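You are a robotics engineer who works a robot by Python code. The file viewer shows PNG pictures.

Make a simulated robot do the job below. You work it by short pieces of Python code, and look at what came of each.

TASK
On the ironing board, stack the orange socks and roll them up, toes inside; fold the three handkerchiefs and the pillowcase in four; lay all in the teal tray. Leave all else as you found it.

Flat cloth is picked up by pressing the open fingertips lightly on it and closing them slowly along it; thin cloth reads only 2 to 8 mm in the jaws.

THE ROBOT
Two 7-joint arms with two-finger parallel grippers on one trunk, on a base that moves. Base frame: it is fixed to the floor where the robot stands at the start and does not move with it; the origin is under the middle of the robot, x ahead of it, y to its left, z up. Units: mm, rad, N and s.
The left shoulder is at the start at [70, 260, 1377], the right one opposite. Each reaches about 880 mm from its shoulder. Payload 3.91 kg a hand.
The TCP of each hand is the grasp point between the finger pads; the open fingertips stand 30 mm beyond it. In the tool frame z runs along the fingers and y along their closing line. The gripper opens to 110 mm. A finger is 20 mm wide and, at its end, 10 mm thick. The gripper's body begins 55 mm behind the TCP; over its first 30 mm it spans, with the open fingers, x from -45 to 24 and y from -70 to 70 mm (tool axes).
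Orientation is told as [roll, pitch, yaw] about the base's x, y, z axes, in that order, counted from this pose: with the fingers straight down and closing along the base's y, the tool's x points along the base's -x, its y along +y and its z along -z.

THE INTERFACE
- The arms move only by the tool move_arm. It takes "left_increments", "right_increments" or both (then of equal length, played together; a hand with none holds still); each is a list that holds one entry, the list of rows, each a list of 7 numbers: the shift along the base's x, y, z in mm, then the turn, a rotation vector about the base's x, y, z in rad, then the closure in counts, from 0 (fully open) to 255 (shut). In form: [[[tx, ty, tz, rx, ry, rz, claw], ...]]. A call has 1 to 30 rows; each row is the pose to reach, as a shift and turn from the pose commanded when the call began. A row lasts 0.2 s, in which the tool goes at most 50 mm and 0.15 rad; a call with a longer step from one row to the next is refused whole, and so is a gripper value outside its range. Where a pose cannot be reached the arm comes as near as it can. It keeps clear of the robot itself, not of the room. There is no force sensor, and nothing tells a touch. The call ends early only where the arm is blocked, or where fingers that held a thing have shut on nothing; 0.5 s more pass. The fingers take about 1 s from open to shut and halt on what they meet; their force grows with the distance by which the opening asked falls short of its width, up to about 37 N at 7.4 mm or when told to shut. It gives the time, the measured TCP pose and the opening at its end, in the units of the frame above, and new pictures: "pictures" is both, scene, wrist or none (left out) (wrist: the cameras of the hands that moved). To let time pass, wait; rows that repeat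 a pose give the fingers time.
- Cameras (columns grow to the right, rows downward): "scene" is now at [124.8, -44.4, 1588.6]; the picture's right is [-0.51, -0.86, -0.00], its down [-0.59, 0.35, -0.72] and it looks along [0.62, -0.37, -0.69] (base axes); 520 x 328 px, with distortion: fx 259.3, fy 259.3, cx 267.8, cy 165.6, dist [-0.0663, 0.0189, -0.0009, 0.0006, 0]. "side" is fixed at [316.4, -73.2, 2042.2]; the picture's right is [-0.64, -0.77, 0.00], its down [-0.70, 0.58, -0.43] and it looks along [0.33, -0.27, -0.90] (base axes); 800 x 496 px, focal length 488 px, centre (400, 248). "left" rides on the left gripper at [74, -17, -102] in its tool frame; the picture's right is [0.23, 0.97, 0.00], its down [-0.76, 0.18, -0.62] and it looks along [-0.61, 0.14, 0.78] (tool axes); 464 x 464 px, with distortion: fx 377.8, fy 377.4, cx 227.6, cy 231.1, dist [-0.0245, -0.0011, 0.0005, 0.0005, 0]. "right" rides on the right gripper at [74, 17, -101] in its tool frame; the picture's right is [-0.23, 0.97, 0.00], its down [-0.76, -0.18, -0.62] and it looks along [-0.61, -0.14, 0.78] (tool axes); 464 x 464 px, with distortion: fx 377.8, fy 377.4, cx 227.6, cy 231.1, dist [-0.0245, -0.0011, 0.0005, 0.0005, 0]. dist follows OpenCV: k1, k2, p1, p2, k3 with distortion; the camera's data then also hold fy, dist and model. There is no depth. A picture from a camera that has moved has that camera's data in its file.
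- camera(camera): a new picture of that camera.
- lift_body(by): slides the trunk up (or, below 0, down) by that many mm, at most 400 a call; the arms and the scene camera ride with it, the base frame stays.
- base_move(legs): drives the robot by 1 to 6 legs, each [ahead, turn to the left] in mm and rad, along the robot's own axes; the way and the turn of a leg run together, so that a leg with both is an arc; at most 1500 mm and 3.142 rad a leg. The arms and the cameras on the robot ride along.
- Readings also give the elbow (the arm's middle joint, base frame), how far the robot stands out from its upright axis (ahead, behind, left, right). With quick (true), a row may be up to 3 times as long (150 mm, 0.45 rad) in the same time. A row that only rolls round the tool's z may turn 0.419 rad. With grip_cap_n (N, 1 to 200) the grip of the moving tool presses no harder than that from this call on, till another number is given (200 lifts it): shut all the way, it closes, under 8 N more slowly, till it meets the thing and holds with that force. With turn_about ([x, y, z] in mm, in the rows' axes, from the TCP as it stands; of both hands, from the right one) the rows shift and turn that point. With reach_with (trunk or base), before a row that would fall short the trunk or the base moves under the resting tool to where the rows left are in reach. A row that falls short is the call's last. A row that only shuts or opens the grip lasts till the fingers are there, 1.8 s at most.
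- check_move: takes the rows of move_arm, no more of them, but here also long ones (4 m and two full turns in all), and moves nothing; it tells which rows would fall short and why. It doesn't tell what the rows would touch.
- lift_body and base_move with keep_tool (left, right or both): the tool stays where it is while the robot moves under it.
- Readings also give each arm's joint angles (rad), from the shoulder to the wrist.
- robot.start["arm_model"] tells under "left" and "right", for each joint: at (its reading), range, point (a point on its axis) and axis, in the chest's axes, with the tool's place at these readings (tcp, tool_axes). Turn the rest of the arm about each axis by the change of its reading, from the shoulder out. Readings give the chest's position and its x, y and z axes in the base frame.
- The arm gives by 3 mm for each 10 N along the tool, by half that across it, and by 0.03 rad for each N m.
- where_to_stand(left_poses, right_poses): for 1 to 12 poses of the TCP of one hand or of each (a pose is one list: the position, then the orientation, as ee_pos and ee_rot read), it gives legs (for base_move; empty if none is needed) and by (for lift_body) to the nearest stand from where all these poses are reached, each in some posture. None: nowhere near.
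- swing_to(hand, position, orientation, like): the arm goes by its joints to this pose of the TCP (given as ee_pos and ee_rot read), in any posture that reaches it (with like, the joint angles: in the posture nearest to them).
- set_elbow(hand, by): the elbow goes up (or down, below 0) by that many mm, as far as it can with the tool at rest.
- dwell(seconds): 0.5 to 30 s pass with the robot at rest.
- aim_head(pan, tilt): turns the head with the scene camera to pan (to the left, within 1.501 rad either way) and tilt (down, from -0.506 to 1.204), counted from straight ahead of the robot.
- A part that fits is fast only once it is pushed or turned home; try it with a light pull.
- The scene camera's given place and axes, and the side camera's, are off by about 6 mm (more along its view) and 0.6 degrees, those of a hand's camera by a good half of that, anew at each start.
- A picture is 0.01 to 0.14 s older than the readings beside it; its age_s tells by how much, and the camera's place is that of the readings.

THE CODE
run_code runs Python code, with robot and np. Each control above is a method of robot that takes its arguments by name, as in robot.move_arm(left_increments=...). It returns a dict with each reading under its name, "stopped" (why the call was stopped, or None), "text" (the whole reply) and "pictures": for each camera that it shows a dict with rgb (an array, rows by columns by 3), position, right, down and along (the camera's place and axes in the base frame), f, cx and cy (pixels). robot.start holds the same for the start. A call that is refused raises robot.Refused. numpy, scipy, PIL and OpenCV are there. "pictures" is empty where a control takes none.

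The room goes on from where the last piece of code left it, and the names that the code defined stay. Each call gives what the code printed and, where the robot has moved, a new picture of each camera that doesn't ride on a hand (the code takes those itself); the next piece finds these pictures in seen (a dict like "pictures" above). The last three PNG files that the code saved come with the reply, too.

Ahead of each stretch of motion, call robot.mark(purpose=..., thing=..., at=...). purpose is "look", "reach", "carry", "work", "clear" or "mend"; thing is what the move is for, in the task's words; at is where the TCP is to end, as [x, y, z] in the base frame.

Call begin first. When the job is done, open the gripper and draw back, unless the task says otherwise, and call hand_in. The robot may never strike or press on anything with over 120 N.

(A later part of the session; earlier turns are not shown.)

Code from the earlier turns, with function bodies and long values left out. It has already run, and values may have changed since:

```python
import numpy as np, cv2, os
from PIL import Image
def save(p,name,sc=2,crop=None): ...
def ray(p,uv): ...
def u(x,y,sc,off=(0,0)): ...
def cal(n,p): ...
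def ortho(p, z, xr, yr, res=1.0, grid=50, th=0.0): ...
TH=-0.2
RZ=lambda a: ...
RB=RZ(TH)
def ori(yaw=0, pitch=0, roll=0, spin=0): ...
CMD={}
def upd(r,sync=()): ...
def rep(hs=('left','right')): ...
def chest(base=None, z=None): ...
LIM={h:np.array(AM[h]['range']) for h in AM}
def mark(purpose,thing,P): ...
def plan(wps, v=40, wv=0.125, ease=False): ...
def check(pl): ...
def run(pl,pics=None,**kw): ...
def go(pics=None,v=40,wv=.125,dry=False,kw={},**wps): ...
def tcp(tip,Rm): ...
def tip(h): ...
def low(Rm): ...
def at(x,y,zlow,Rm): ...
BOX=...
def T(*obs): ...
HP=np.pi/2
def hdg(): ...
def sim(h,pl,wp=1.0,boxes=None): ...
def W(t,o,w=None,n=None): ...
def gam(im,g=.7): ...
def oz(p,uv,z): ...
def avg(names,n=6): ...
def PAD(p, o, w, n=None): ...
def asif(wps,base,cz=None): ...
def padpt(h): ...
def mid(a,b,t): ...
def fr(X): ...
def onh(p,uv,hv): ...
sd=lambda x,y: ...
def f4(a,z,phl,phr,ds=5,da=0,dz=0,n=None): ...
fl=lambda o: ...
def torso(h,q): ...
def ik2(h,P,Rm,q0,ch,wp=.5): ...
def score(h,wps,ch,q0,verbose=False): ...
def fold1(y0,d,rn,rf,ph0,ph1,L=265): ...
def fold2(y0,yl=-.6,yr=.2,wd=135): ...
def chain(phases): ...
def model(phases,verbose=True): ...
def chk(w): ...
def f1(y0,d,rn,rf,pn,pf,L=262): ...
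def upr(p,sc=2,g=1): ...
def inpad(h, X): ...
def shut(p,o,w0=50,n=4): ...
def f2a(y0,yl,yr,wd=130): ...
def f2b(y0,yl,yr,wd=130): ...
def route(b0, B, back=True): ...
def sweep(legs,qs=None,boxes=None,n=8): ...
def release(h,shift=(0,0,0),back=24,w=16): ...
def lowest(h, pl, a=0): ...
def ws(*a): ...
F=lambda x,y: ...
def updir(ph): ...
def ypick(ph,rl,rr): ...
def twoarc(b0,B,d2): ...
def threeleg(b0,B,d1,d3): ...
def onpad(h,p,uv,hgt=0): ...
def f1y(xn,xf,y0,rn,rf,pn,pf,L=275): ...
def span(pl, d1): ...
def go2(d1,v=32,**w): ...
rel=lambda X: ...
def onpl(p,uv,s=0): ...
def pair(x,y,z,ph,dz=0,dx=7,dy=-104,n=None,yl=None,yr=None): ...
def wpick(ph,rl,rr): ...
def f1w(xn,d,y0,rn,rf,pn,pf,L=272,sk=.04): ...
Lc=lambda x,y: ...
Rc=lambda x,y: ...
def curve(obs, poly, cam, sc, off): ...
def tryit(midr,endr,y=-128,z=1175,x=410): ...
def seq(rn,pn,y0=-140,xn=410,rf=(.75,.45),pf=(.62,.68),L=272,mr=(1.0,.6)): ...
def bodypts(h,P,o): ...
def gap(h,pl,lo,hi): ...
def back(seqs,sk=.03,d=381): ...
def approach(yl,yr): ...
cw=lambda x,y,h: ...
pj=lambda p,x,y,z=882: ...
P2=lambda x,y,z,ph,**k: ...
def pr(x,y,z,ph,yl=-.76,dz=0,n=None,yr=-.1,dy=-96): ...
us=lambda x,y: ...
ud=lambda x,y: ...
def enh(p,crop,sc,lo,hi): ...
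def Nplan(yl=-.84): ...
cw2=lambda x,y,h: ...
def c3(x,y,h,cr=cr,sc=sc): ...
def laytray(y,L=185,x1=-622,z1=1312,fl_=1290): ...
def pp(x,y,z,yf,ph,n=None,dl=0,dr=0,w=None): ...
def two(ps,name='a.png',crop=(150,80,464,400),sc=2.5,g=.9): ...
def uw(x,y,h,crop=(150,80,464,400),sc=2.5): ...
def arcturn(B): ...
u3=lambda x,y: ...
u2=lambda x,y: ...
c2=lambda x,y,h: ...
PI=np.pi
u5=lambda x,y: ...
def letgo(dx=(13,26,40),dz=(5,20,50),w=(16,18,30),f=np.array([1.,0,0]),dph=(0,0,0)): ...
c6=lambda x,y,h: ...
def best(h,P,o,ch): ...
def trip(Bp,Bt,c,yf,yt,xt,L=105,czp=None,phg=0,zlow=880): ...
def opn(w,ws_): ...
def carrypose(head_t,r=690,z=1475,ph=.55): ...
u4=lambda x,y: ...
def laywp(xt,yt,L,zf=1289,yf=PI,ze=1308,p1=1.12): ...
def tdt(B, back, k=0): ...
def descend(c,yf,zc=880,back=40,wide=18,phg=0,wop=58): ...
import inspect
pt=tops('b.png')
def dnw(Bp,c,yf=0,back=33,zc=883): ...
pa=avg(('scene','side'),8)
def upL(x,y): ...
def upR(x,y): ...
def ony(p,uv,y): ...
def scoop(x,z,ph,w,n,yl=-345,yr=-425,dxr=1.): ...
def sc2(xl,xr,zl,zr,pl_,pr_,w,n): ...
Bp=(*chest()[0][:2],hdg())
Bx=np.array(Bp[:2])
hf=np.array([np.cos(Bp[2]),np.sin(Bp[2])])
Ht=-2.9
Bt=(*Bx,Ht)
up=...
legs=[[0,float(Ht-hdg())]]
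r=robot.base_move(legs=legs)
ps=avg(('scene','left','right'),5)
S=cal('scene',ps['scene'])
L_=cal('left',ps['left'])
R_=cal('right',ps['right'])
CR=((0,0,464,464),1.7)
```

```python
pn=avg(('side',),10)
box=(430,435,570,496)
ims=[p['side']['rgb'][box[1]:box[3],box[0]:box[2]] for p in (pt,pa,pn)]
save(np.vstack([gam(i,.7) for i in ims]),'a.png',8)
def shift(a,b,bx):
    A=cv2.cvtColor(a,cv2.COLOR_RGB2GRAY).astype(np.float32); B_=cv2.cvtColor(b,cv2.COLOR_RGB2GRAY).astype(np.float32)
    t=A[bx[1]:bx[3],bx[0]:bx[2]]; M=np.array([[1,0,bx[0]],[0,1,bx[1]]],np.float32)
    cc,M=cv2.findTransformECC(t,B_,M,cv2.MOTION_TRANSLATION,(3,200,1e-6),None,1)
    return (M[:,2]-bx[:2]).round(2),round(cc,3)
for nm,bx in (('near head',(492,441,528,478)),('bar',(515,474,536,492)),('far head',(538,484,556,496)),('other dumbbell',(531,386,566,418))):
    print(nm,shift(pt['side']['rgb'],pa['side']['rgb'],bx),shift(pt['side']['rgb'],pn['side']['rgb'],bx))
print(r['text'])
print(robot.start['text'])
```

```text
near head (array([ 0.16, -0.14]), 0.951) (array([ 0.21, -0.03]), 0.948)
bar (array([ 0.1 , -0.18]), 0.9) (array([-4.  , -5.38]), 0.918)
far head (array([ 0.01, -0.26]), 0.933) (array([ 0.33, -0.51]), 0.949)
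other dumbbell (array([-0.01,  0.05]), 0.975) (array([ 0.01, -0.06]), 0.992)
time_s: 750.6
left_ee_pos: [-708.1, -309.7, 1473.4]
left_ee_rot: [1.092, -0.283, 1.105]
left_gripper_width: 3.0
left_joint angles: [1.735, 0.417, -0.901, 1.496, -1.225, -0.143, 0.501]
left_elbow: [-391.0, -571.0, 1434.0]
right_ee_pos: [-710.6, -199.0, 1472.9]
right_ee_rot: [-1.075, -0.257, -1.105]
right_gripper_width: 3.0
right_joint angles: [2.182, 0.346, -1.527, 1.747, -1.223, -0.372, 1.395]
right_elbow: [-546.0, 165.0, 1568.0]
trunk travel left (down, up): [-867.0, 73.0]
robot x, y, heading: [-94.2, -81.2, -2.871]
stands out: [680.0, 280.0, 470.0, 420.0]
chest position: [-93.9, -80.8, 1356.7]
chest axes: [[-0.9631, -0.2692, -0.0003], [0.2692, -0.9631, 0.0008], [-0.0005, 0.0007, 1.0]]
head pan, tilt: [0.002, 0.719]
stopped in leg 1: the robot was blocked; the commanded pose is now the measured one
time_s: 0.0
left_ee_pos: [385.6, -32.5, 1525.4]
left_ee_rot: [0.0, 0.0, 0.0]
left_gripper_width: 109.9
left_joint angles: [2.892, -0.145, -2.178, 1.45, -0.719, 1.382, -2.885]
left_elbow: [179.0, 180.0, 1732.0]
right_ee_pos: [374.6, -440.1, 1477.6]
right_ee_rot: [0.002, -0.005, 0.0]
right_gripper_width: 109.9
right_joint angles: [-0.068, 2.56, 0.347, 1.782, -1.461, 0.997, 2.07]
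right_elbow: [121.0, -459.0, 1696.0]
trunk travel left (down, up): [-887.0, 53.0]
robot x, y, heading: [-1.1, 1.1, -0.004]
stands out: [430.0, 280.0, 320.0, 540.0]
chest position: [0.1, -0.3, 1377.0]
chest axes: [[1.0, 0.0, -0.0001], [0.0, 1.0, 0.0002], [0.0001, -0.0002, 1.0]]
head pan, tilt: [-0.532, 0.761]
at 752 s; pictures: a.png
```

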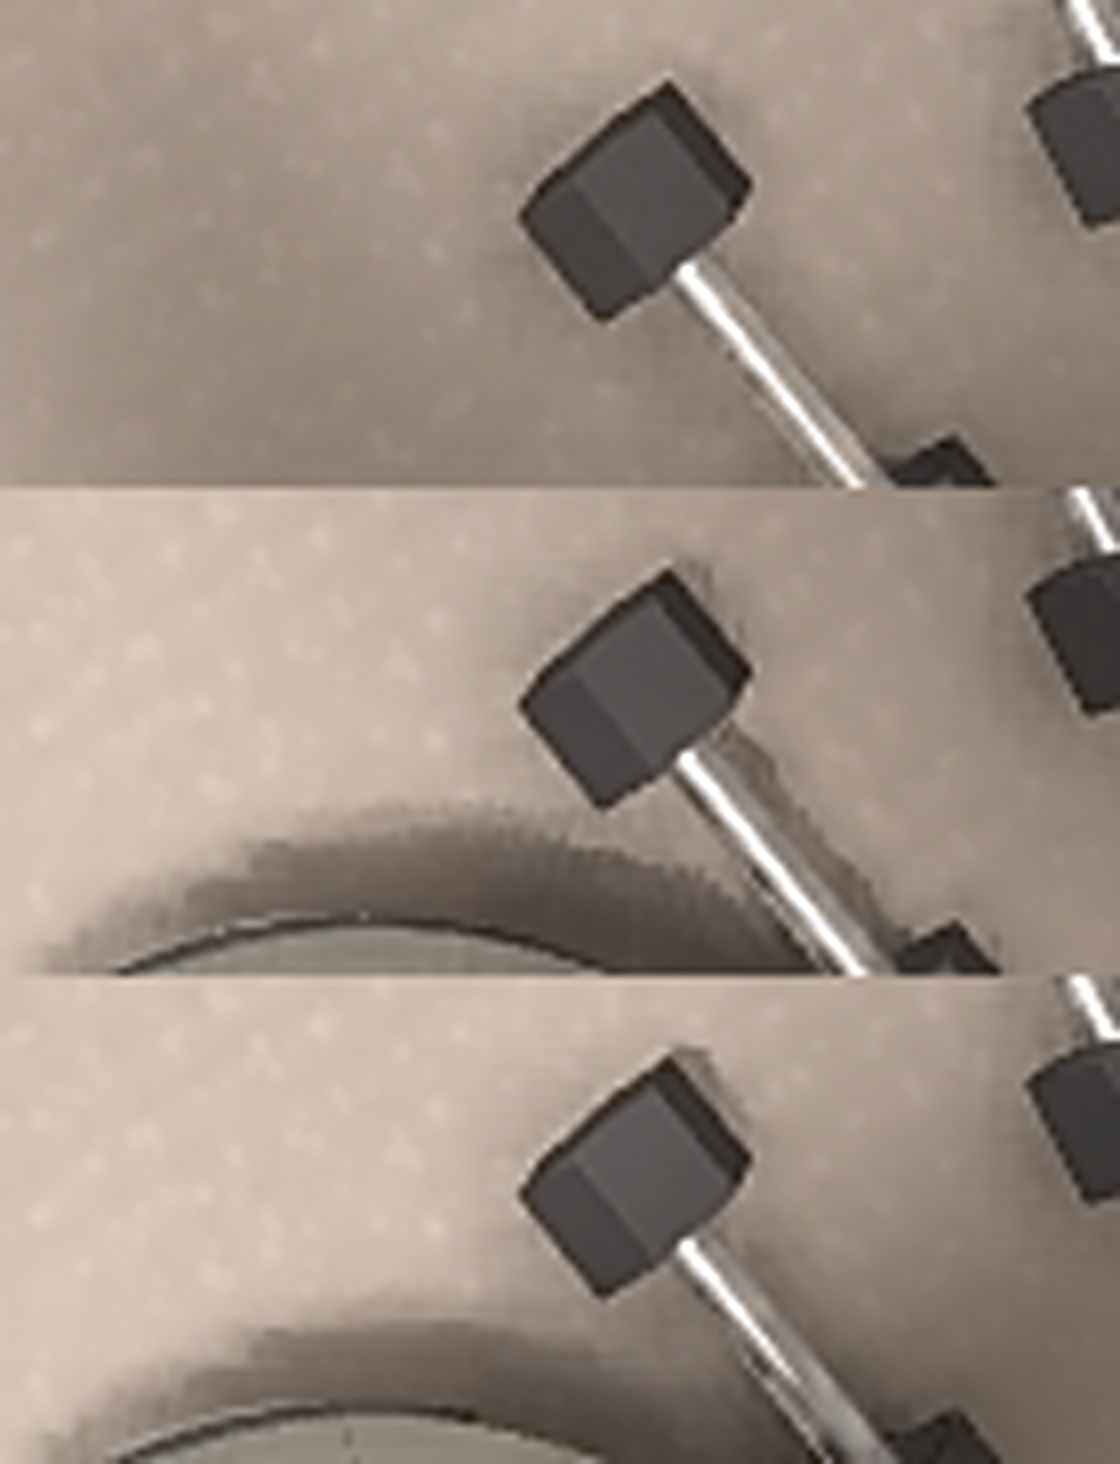

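```python
Pl,e=T((S,u(480,362,5,(150,0))),(R_,uw(1312,615,'right',*CR))); print(Pl,e)
Pr,e=T((S,u(800,364,5,(150,0))),(L_,uw(372,510,'left',*CR))); print(Pr,e)
cc=(tip('left')+tip('right'))/2; d=tip('left')-tip('right'); yfc=np.arctan2(d[1],d[0])-HP; print(cc,yfc)
for P in (Pl,Pr): print((RZ(yfc).T@(P-cc)).round())
def onplane(p,uv,off):
    o,v=ray(p,uv); o=RB.T@o; v=RB.T@v; n=RZ(yfc)[:,0]; t=((cc-o)@n+off)/(v@n); return (RZ(yfc).T@(o+t*v-cc)).round()
for off in (0,10,20): print(off,[onplane(S,u(*q,5,(150,0)),off) for q in ((480,362),(800,364),(440,145),(805,230))])
```

```text
[-656.7 -457.8 1364.7] [3.1, 3.1]
[-680.2 -320.  1403.5] [25.8, 25.8]
[-666.2731 -394.4231 1459.6126] -2.9117917203493366
[  5.  64. -95.]
[ -3. -76. -56.]
0 [array([  0.,  61., -96.]), array([  0., -72., -85.]), array([ -0.,  72., -12.]), array([  0., -69., -34.])]
10 [array([  10.,   65., -100.]), array([ 10., -71., -89.]), array([ 10.,  75., -14.]), array([ 10., -68., -37.])]
20 [array([  20.,   68., -104.]), array([ 20., -70., -93.]), array([ 20.,  79., -17.]), array([ 20., -67., -40.])]
at 752 s; pictures: none, as the robot has not moved
```

```python
lay=laywp(-696,-289,100)
pl=plan(lay,30,.1); print(len(pl['left']),check(pl))
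ok=check(pl)=='every row is in reach'
for h in ('left','right'):
    g1=min(gap(h,pl,(-815,-380,1283),(-540,-365,1321))); g2=min(gap(h,pl,(-546,-380,1283),(-536,99,1321))); print(h,'end wall',g1,'near rim',g2); ok&=min(g1,g2)>12
    sim(h,pl,boxes={k:v for k,v in BOX.items() if k!='tray'})
if ok:
    mark('carry','yellow handkerchief',(-581,-289,1331))
    r=run(pl); rep()
    ps=avg(('scene','left','right'),4); two(ps,'b.png',crop=(0,0,464,464),sc=1.7); save(ps['scene'],'a.png',5,crop=(190,20,500,220))
```

```text
11 every row is in reach
left end wall 26 near rim 25
left model end q [ 1.93  0.36 -1.54  1.59 -0.98  0.4   0.89] err 0.0 clear {'shelf': 4, 'dehum': 719, 'bwall': 196} elbow [-278. -610. 1484.]
right end wall 128 near rim 19
right model end q [ 2.33  0.46 -1.85  2.18 -1.06 -0.05  2.13] err 0.0 clear {'shelf': 4, 'dehum': 418, 'bwall': 197} elbow [-553.  109. 1593.]
left pos [-579.5 -347.5 1331.1] err [ 1.4 -2.5  0.2] rot err [-0.003 -0.    -0.002] w 3.0 q [ 1.79  0.33 -1.27  1.54 -1.23  0.3   0.78] elbow [-295. -609. 1444.]
right pos [-579.1 -238.1 1332.4] err [ 1.4 -3.5  0.7] rot err [ 0.003 -0.     0.004] w 3.0 q [ 2.28  0.46 -1.78  2.17 -1.13 -0.05  2.12] elbow [-562.  104. 1581.]
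t 755.5 stopped None chest z 1355.9
at 756 s; pictures: scene, side, b.png, a.png
```

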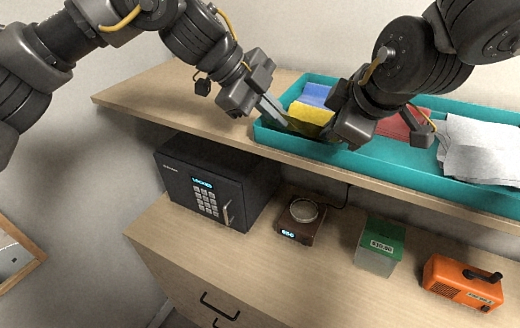

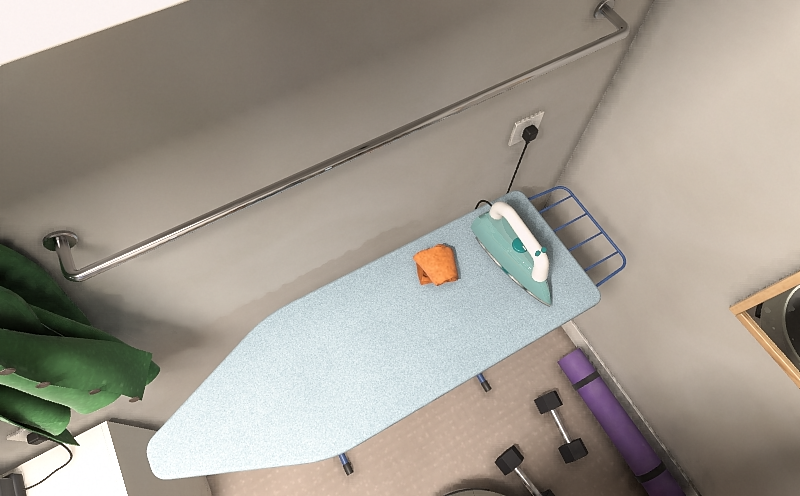

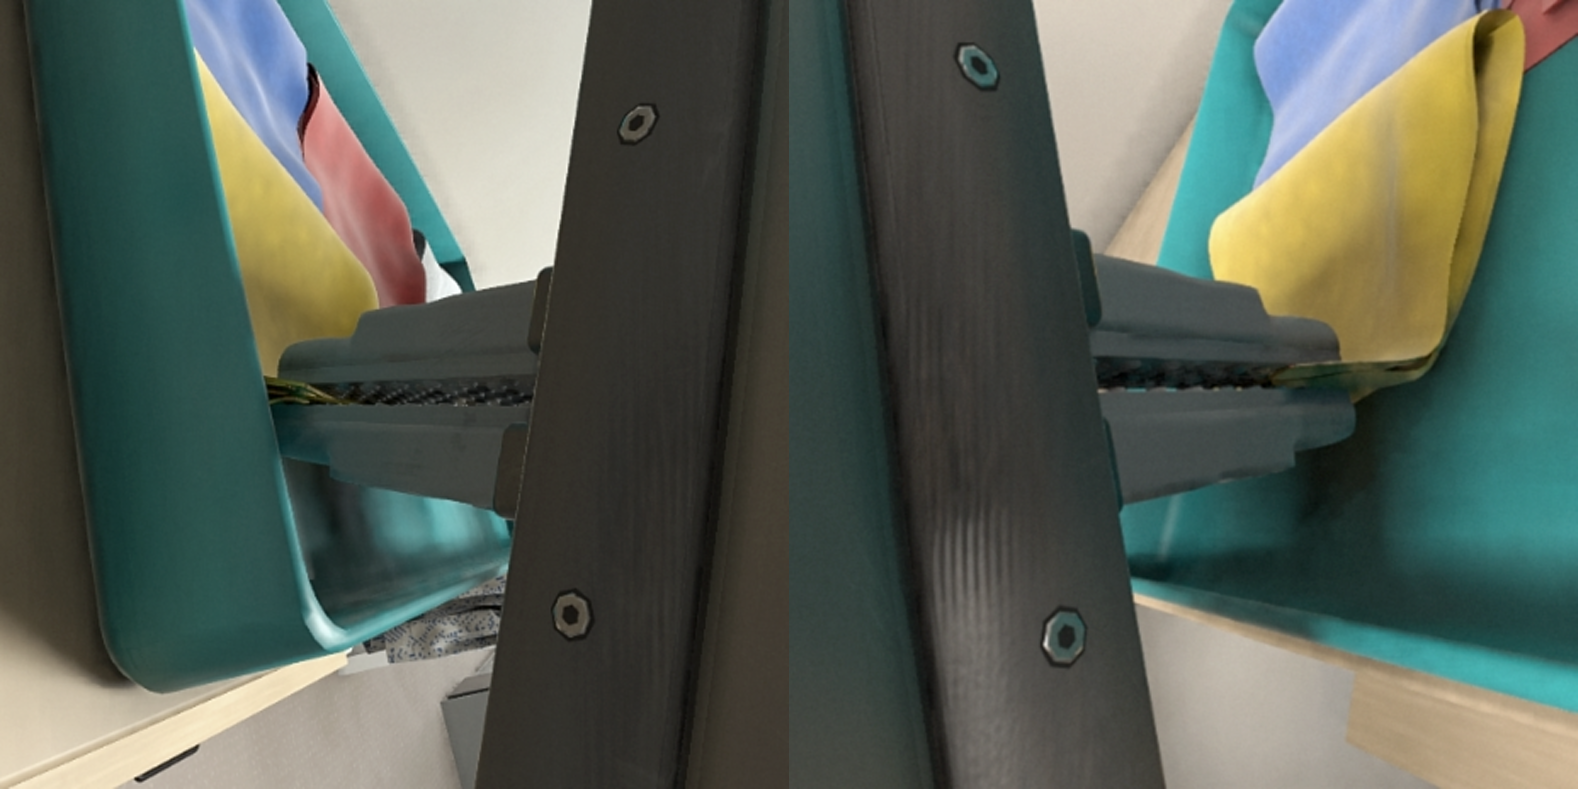

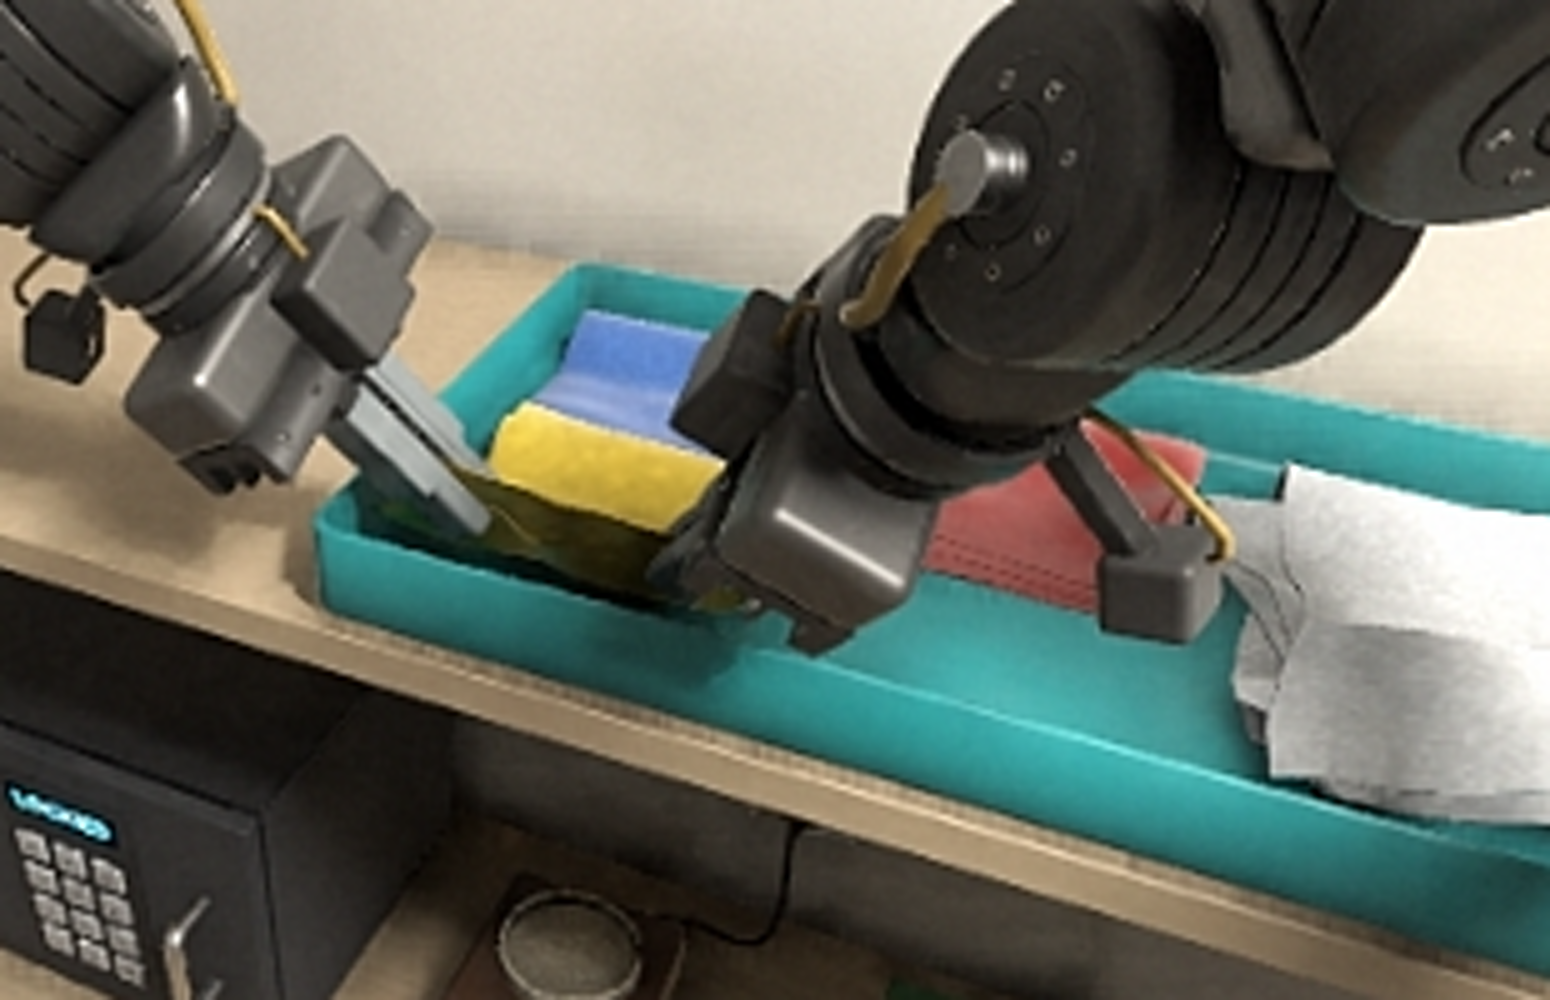

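```python
S=cal('scene',ps['scene']); L_=cal('left',ps['left']); R_=cal('right',ps['right'])
save(gam(np.rot90(ps['right']['rgb'],-1),.6),'a.png',4,crop=(190,150,464,440))
print('fold L',T((S,u(520,407,5,(190,20))),(R_,uw(1214,225,'right',*CR))))
print('fold R',T((L_,uw(372,280,'left',*CR)),(R_,uw(1495,12,'right',*CR))))
print('rim',[oz(R_,uw(*q,'right',*CR),1320).round(1) for q in ((1135,590),(1350,645),(1578,705))],[oz(L_,uw(*q,'left',*CR),1320).round(1) for q in ((335,650),(500,570),(300,600),(240,300))])
print('foot',[oz(R_,uw(*q,'right',*CR),1288).round(1) for q in ((1175,565),(1400,565),(1578,565))])
print(tip('left').round(1),tip('right').round(1),chest()[0].round(1))
```

```text
fold L (array([-684.1, -356.2, 1305. ]), [1.1, 1.1])
fold R (array([-672.4, -217.2, 1301.6]), [1.5, 1.5])
rim [array([-540.4, -298.3, 1320. ]), array([-541.7, -208.3, 1320. ]), array([-541.9, -176.6, 1320. ])] [array([-539.2, -370.9, 1320. ]), array([-542.4, -210.1, 1320. ]), array([-547.3, -378.7, 1320. ]), array([-595.2, -378.3, 1320. ])]
foot [array([-550.9, -357.3, 1288. ]), array([-557.6, -239.6, 1288. ]), array([-559.6, -202.1, 1288. ])]
[-590.6 -331.6 1308.2] [-590.6 -252.4 1308.7] [ -76.2  -98.3 1355.9]
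at 756 s; pictures: a.png
```

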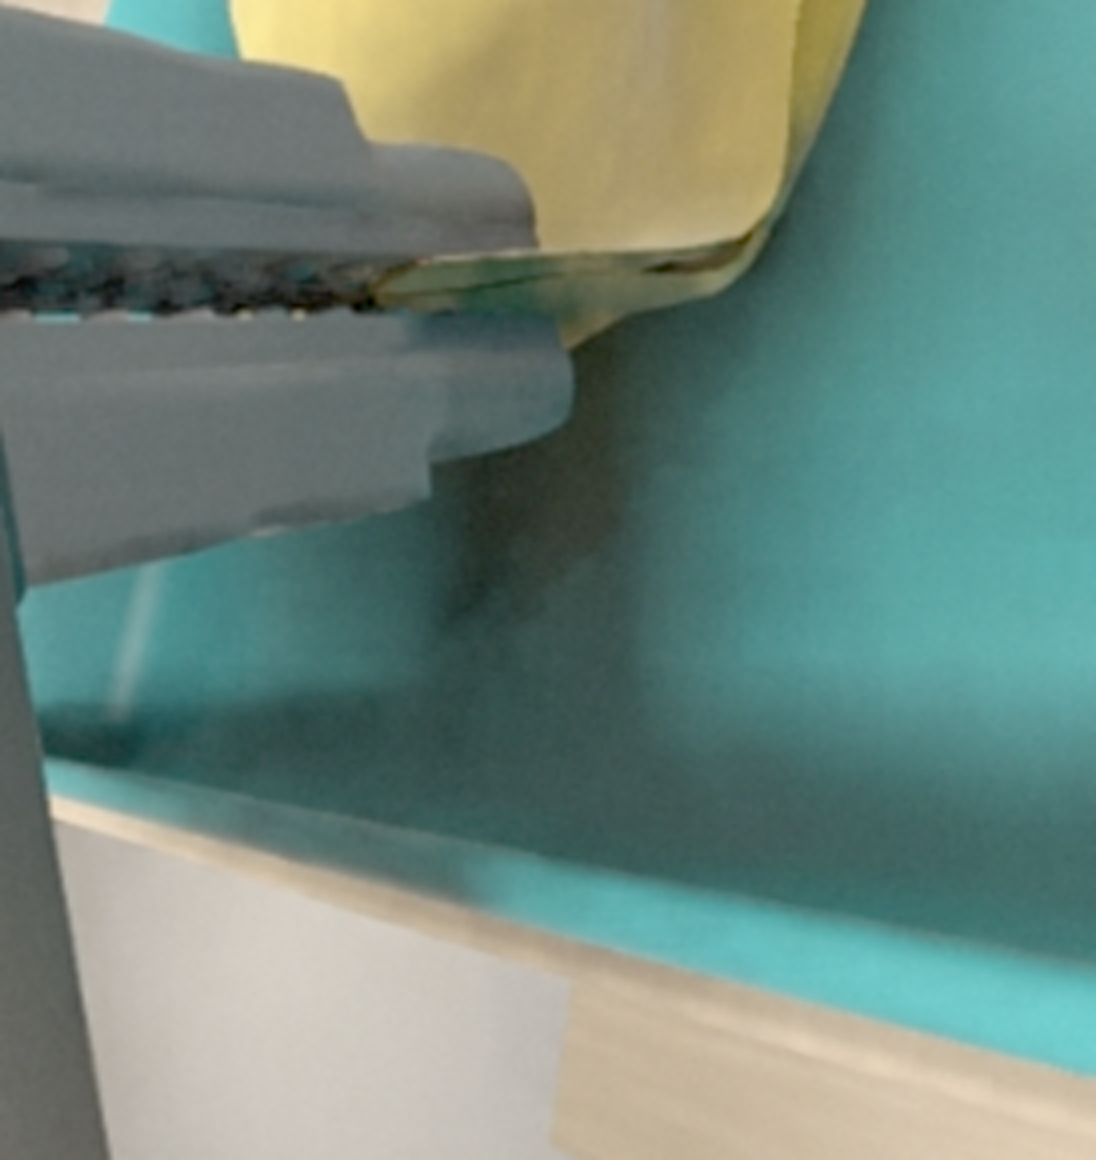

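```python
mark('clear','yellow handkerchief',(-550,-289,1400))
w={}
for h in ('left','right'):
    o=CMD[h][1]; p=padpt(h)
    w[h]=[PAD(p+[3,0,0],o,16,2)]+[PAD(p+[a,0,b],o,c_,2) for a,b,c_ in zip((13,23,32),(5,24,68),(16,18,30))]
pl=plan(w); t=check(pl); print(t)
gs=[gap(h,pl,(-546,-380,1283),(-536,99,1321)) for h in w]; print(gs)
if t=='every row is in reach' and np.min(gs)>12:
    r=run(pl); rep()
    ps=avg(('scene','left','right'),4); two(ps,'b.png',crop=(0,0,464,464),sc=1.7); save(ps['scene'],'a.png',5,crop=(190,20,500,220))
```

```text
every row is in reach
[[27, 29, 31, 36, 44, 56, 74, 99], [20, 22, 24, 27, 36, 49, 68, 95]]
left pos [-560.8 -347.4 1404.4] err [ 0.8 -2.5 -0.6] rot err [-0.003 -0.     0.   ] w 30.0 q [ 1.97  0.34 -1.32  1.52 -1.22  0.44  0.86] elbow [-273. -603. 1505.]
right pos [-560.3 -236.4 1405.8] err [ 0.8 -1.8  0. ] rot err [ 0.003 -0.    -0.   ] w 30.0 q [ 2.41  0.45 -1.7   2.1  -1.19  0.14  2.12] elbow [-531.  116. 1619.]
t 758.5 stopped None chest z 1356.8
at 759 s; pictures: scene, side, b.png, a.png
```

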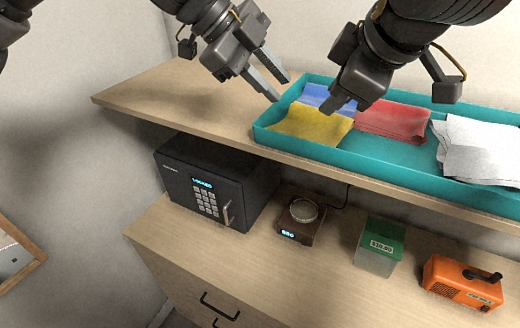

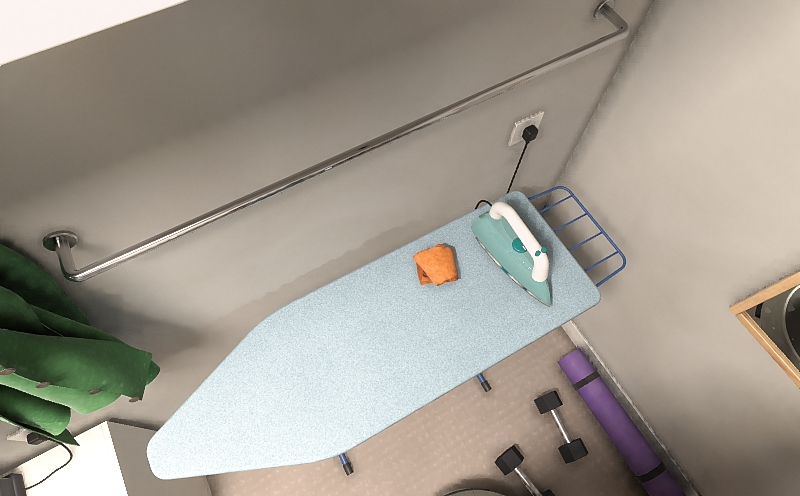

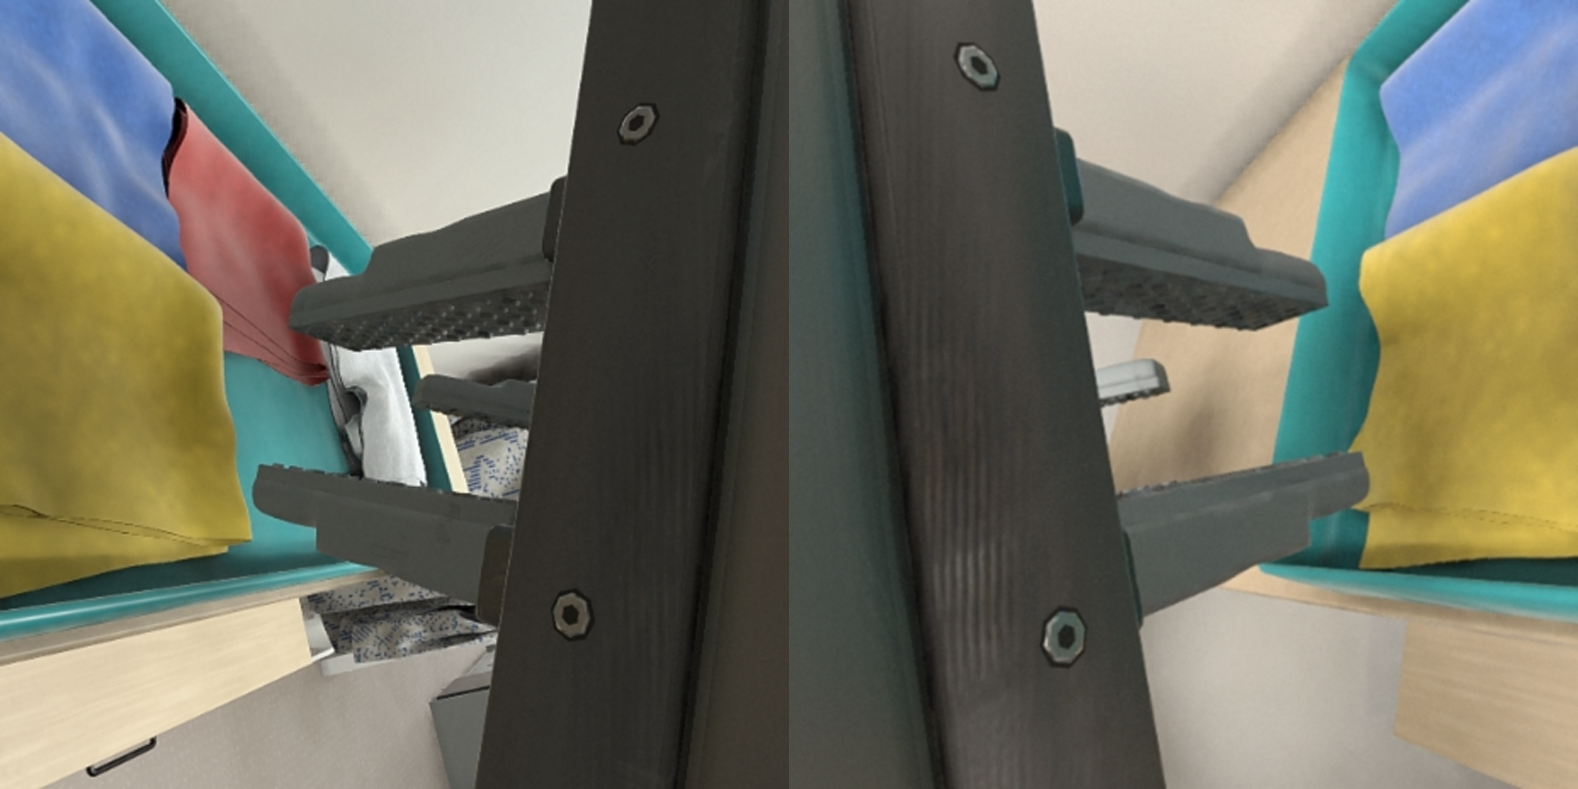

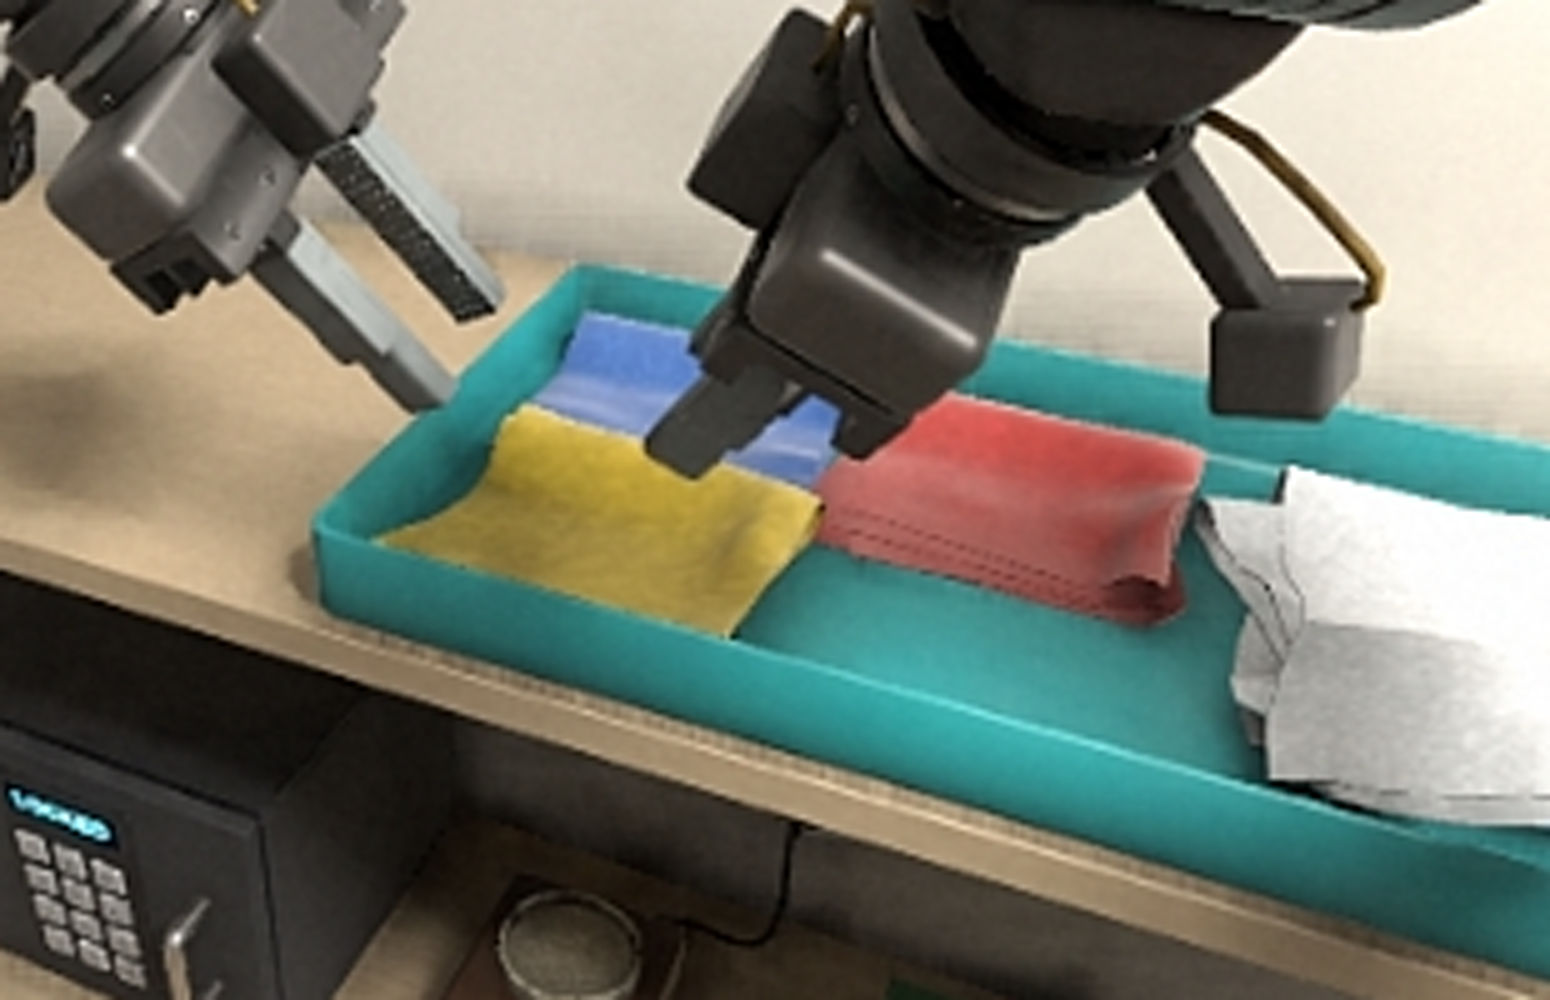

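```python
pn=avg(('side',),10); Sd=cal('side',pn['side'])
Image.fromarray(ortho(Sd,900,(630,810),(-430,-240),.2,25,TH)).save('a.png')
for nm,uv,z in (('bar a',(515.7,468.3),45),('bar b',(535.5,493.5),45),('far head top',(549,489.6),80),('near head c',(505.5,475.5),45),('near head d',(523.7,458),45),('db2 a',(536,401),45),('db2 b',(559,447),45),('db2 c',(567,463),45)):
    print(nm,oz(Sd,uv,z).round())
print(LIM['right'].round(2).tolist(),LIM['left'].round(2).tolist())
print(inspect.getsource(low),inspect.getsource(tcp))
```

```text
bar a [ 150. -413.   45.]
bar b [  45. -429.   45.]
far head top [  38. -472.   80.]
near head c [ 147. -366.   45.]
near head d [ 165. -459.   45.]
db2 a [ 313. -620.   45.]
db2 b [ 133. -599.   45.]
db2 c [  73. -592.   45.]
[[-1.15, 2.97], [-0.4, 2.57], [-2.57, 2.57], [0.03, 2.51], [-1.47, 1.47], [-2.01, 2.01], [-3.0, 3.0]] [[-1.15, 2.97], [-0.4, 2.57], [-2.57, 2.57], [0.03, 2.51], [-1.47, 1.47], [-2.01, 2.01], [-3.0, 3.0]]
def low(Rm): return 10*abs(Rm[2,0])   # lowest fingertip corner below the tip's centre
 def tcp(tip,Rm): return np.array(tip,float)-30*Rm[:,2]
at 759 s; pictures: a.png
```

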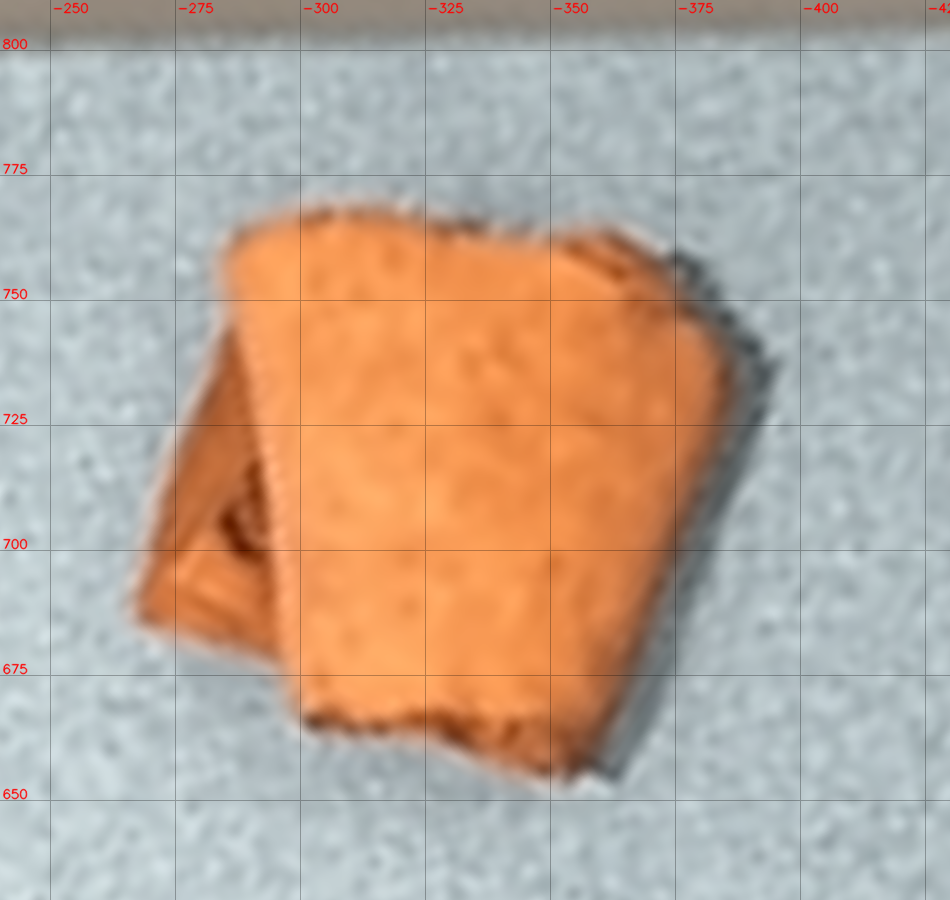

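```python
def chest_wp(base,cz_,p,o,w=None,n=None):
    c_,A=chest(base,cz_); return W(c_+A@np.array(p,float),A@o,w,n)
def chk1(ph):
    out={}
    for base,cz_,w in ph:
        for h in w: out.setdefault(h,[]).extend(asif(w[h],base,cz_))
    return chk(out)
Bs=(15,-30)
c0,A0=chest()
print({h:(A0.T@(tip(h)-c0)).round() for h in ('left','right')})
for sp in (0,-PI):
  for hd,ht in ((-.1,-2.75),):
    Bp=(*Bs,hd); Bt=(*Bs,ht)
    oLp=A0.T@CMD['left'][1]
    lp=chest_wp(Bp,1357,(470,300,60),RZ(.25)@oLp,30)
    og=ori(-.15,.45,0,sp); om=mid(RZ(hd)@A0.T@CMD['right'][1],og,.6)
    pick={'left':[lp],'right':[W((620,-230,1200),om,70),W((665,-320,1000),og,106),(at(710,-328,886,og),og,106)]}
    oc=ori(hd+(PI-ht%(2*PI)),.45,0,sp)
    car={'left':[lp],'right':[W((690,-325,1020),og),W((620,-240,1250),mid(og,oc,.5)),W((600,-190,1440),oc)]}
    ot=ori(PI,.45,0,sp)
    put={'left':[chest_wp(Bt,1357,(470,300,60),RZ(.25)@oLp,30)],'right':[W((-603,-195,1390),ot),W((-603,-140,1298),ot)]}
    ph=[(Bp,1357,pick),(Bp,1357,car),(Bt,1357,put)]
    print(sp,hd,chk1(ph)[:400]); model(ph)
legs=tdt((*Bs,-.1),True,1); print(legs); sweep(legs,n=20)
```

```text
{'left': array([548., -17.,  25.]), 'right': array([511., -89.,  25.])}
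Traceback (most recent call last):
  File "code383", line 23, in <module>
    print(sp,hd,chk1(ph)[:400]); model(ph)
                ~~~~^^^^
  File "code383", line 7, in chk1
    return chk(out)
  File "code168", line 20, in chk
    return robot.check_move(**{h+'_increments':[[row(h,x[0],x[1],30) for x in v]] for h,v in w.items()})['text']
           ~~~~~~~~~~~~~~~~^^^^^^^^^^^^^^^^^^^^^^^^^^^^^^^^^^^^^^^^^^^^^^^^^^^^^^^^^^^^^^^^^^^^^^^^^^^^^
Refused: give rows for one hand, or as many for the one as for the other
at 759 s; pictures: none, as the robot has not moved
```

```python
def chk1(ph):
    out={}
    for base,cz_,w in ph:
        n=max(len(v) for v in w.values())
        for h in w: out.setdefault(h,[]).extend(asif(list(w[h])+[w[h][-1]]*(n-len(w[h])),base,cz_))
    return chk(out)
for sp in (0,-PI):
  for hd,ht in ((-.1,-2.75),):
    Bp=(*Bs,hd); Bt=(*Bs,ht)
    oLp=A0.T@CMD['left'][1]
    lp=chest_wp(Bp,1357,(500,220,40),RZ(.25)@oLp,30)
    og=ori(-.15,.45,0,sp); om=mid(RZ(hd)@A0.T@CMD['right'][1],og,.6)
    pick={'left':[lp],'right':[W((620,-230,1200),om,70),W((665,-320,1000),og,106),(at(710,-328,886,og),og,106)]}
    oc=ori(hd+(PI-ht%(2*PI)),.45,0,sp)
    car={'left':[lp],'right':[W((690,-325,1020),og),W((620,-240,1250),mid(og,oc,.5)),W((600,-190,1440),oc)]}
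    ot=ori(PI,.45,0,sp)
    put={'left':[chest_wp(Bt,1357,(500,220,40),RZ(.25)@oLp,30)],'right':[W((-603,-195,1390),ot),W((-603,-140,1298),ot)]}
    ph=[(Bp,1357,pick),(Bp,1357,car),(Bt,1357,put)]
    print(sp,hd,chk1(ph)[:400]); model(ph)
legs=tdt((*Bs,-.1),True,1); print(legs); sweep(legs,n=20)
```

```text
0 -0.1 right hand would fall short: row 5, 6, 7, 8 (row 5: joint 5, 7 at its end (1 is at the shoulder); short by 54.0 mm and 0.052 rad; another posture of the arm reaches the last pose; with reach_with the robot looks for a place from which the rows are in reach)
left
  base [ 15.  -30.   -0.1]
     [ 534.  139. 1397.] [ 2.31  0.94 -1.68  1.91 -1.09  0.63  0.98] m 0.38 elb [ 323.  491. 1521.] board 496 coat 92
  base [ 15.  -30.   -0.1]
     [ 534.  139. 1397.] [ 2.33  0.94 -1.71  1.91 -1.07  0.64  0.98] m 0.4 elb [ 321.  491. 1524.] board 496 coat 92
  base [ 15.   -30.    -2.75]
     [-363. -424. 1397.] [ 2.33  0.94 -1.72  1.91 -1.06  0.64  0.98] m 0.4 elb [  -8. -633. 1524.] board 551 side 216
right
  base [ 15.  -30.   -0.1]
     [ 620. -230. 1200.] [ 2.06  0.37 -1.96  1.86 -1.12 -0.17  2.59] m 0.35 elb [ 372. -439. 1516.] board 308 rail 156
     [ 665. -320. 1000.] [ 1.51  0.47 -1.77  1.44 -1.08 -0.41  2.54] m 0.35 elb [ 392. -475. 1328.] board 113 iron 96
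     [ 710. -328.  890.] [ 1.25  0.34 -1.65  0.97 -0.86 -0.4   2.13] m 0.43 elb [ 394. -427. 1239.] board 3 iron 68
  base [ 15.  -30.   -0.1]
     [ 690. -325. 1020.] [ 1.49  0.45 -1.66  1.32 -1.15 -0.39  2.43] m 0.32 elb [ 396. -467. 1325.] board 133 iron 100
     [ 620. -240. 1250.] [ 2.04  0.28 -1.78  1.54 -1.46  0.04  2.99] m -2.06 elb [ 384. -402. 1520.] board 365 rail 118
     [ 600. -190. 1440.] [ 2.51 -0.06 -2.11  1.17 -1.46  0.63  2.99] m -2.31 elb [ 298. -271. 1651.] board 545 rail 152
  base [ 15.   -30.    -2.75]
     [-603. -195. 1390.] [ 2.36 -0.1  -2.06  1.07 -1.46  0.5   2.99] m -0.33 elb [-378.   20. 1612.] board 691 side 639
     [-603. -140. 1298.] [ 2.2   0.1  -1.96  1.29 -1.46  0.3   2.99] m -4.53 elb [-443.   74. 1571.] board 691 side 684
-3.141592653589793 -0.1 every row is in reach
left
  base [ 15.  -30.   -0.1]
     [ 534.  139. 1397.] [ 2.31  0.94 -1.68  1.91 -1.09  0.63  0.98] m 0.38 elb [ 323.  491. 1521.] board 496 coat 92
  base [ 15.  -30.   -0.1]
     [ 534.  139. 1397.] [ 2.33  0.94 -1.71  1.91 -1.07  0.64  0.98] m 0.4 elb [ 321.  491. 1524.] board 496 coat 92
  base [ 15.   -30.    -2.75]
     [-363. -424. 1397.] [ 2.33  0.94 -1.72  1.91 -1.06  0.64  0.98] m 0.4 elb [  -8. -633. 1524.] board 551 side 216
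right
  base [ 15.  -30.   -0.1]
     [ 620. -230. 1200.] [ 2.07  0.4  -1.98  1.78 -1.06 -0.    0.6 ] m 0.38 elb [ 368. -447. 1517.] board 301 rail 142
     [ 665. -320. 1000.] [ 1.58  0.45 -1.92  1.46 -1.   -0.35 -0.54] m 0.41 elb [ 396. -470. 1349.] board 113 iron 94
     [ 710. -328.  890.] [ 1.3   0.33 -1.79  0.98 -0.82 -0.33 -0.92] m 0.44 elb [ 400. -424. 1252.] board 3 iron 70
  base [ 15.  -30.   -0.1]
     [ 690. -325. 1020.] [ 1.55  0.44 -1.79  1.34 -1.07 -0.33 -0.65] m 0.39 elb [ 399. -464. 1344.] board 133 iron 100
     [ 620. -240. 1250.] [ 2.22  0.22 -2.08  1.68 -1.18  0.14  0.06] m 0.22 elb [ 359. -383. 1573.] board 363 rail 122
     [ 600. -190. 1440.] [ 2.6  -0.08 -2.27  1.28 -1.23  0.74 -0.  ] m 0.24 elb [ 275. -264. 1667.] board 545 rail 154
  base [ 15.   -30.    -2.75]
     [-603. -195. 1390.] [ 2.46 -0.12 -2.27  1.2  -1.21  0.65  0.01] m 0.26 elb [-354.   24. 1634.] board 691 side 641
     [-603. -140. 1298.] [ 2.36  0.09 -2.18  1.6  -1.17  0.34  0.22] m 0.3 elb [-410.   87. 1615.] board 691 side 695
[[-114.4951243034038, 0.3444591015853433], [0, 2.2265408984146564]]
end [ 15.  -30.   -0.1] {'shelf': (78, 'left'), 'tray': (41, 'left'), 'dehum': (429, 'right'), 'bwall': (305, 'right'), 'board': (439, 'left'), 'iron': (352, 'left'), 'rail': (154, 'left'), 'wall': (244, 'left'), 'coat': (121, 'left'), 'side': (246, 'left'), 'plug': (510, 'left')}
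at 759 s; pictures: scene, side
```

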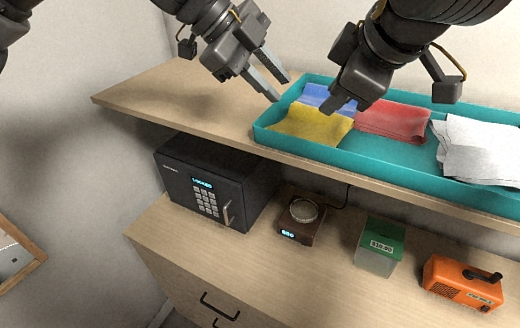

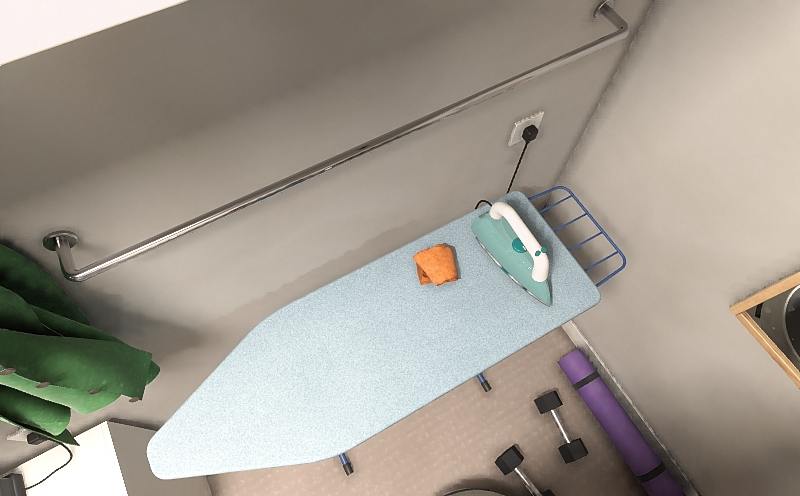

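```python
mark('reach','orange socks',(697,-326,917))
r=robot.base_move(legs=legs); upd(r,('left','right')); print(r['stopped'],chest()[0].round(1),round(hdg(),3)); rep()
pa=avg(('scene','side'),8); S=cal('scene',pa['scene']); Sd=cal('side',pa['side'])
q=pj(S,712,-330,900).round().astype(int); print(q)
save(pa['scene'],'a.png',14,crop=(q[0]-35,q[1]-30,q[0]+35,q[1]+30))
print(oz(Sd,(549,489.6),80).round(), shift(pt['side']['rgb'],pa['side']['rgb'],(538,484,556,496)))
```

```text
None [  17.2  -31.5 1356.5] -0.11
left pos [ 557.1  -90.4 1405.2] err [0. 0. 0.] rot err [0. 0. 0.] w 30.0 q [ 1.97  0.34 -1.32  1.52 -1.23  0.45  0.86] elbow [ 457.  281. 1505.]
right pos [ 496.9 -182.1 1405.8] err [0. 0. 0.] rot err [0. 0. 0.] w 30.0 q [ 2.43  0.45 -1.71  2.1  -1.18  0.15  2.12] elbow [ 276. -459. 1621.]
t 765.5 stopped None chest z 1356.5
[337 201]
[  38. -472.   80.] (array([ 0.29, -0.39]), 0.968)
at 765 s; pictures: scene, side, a.png
```

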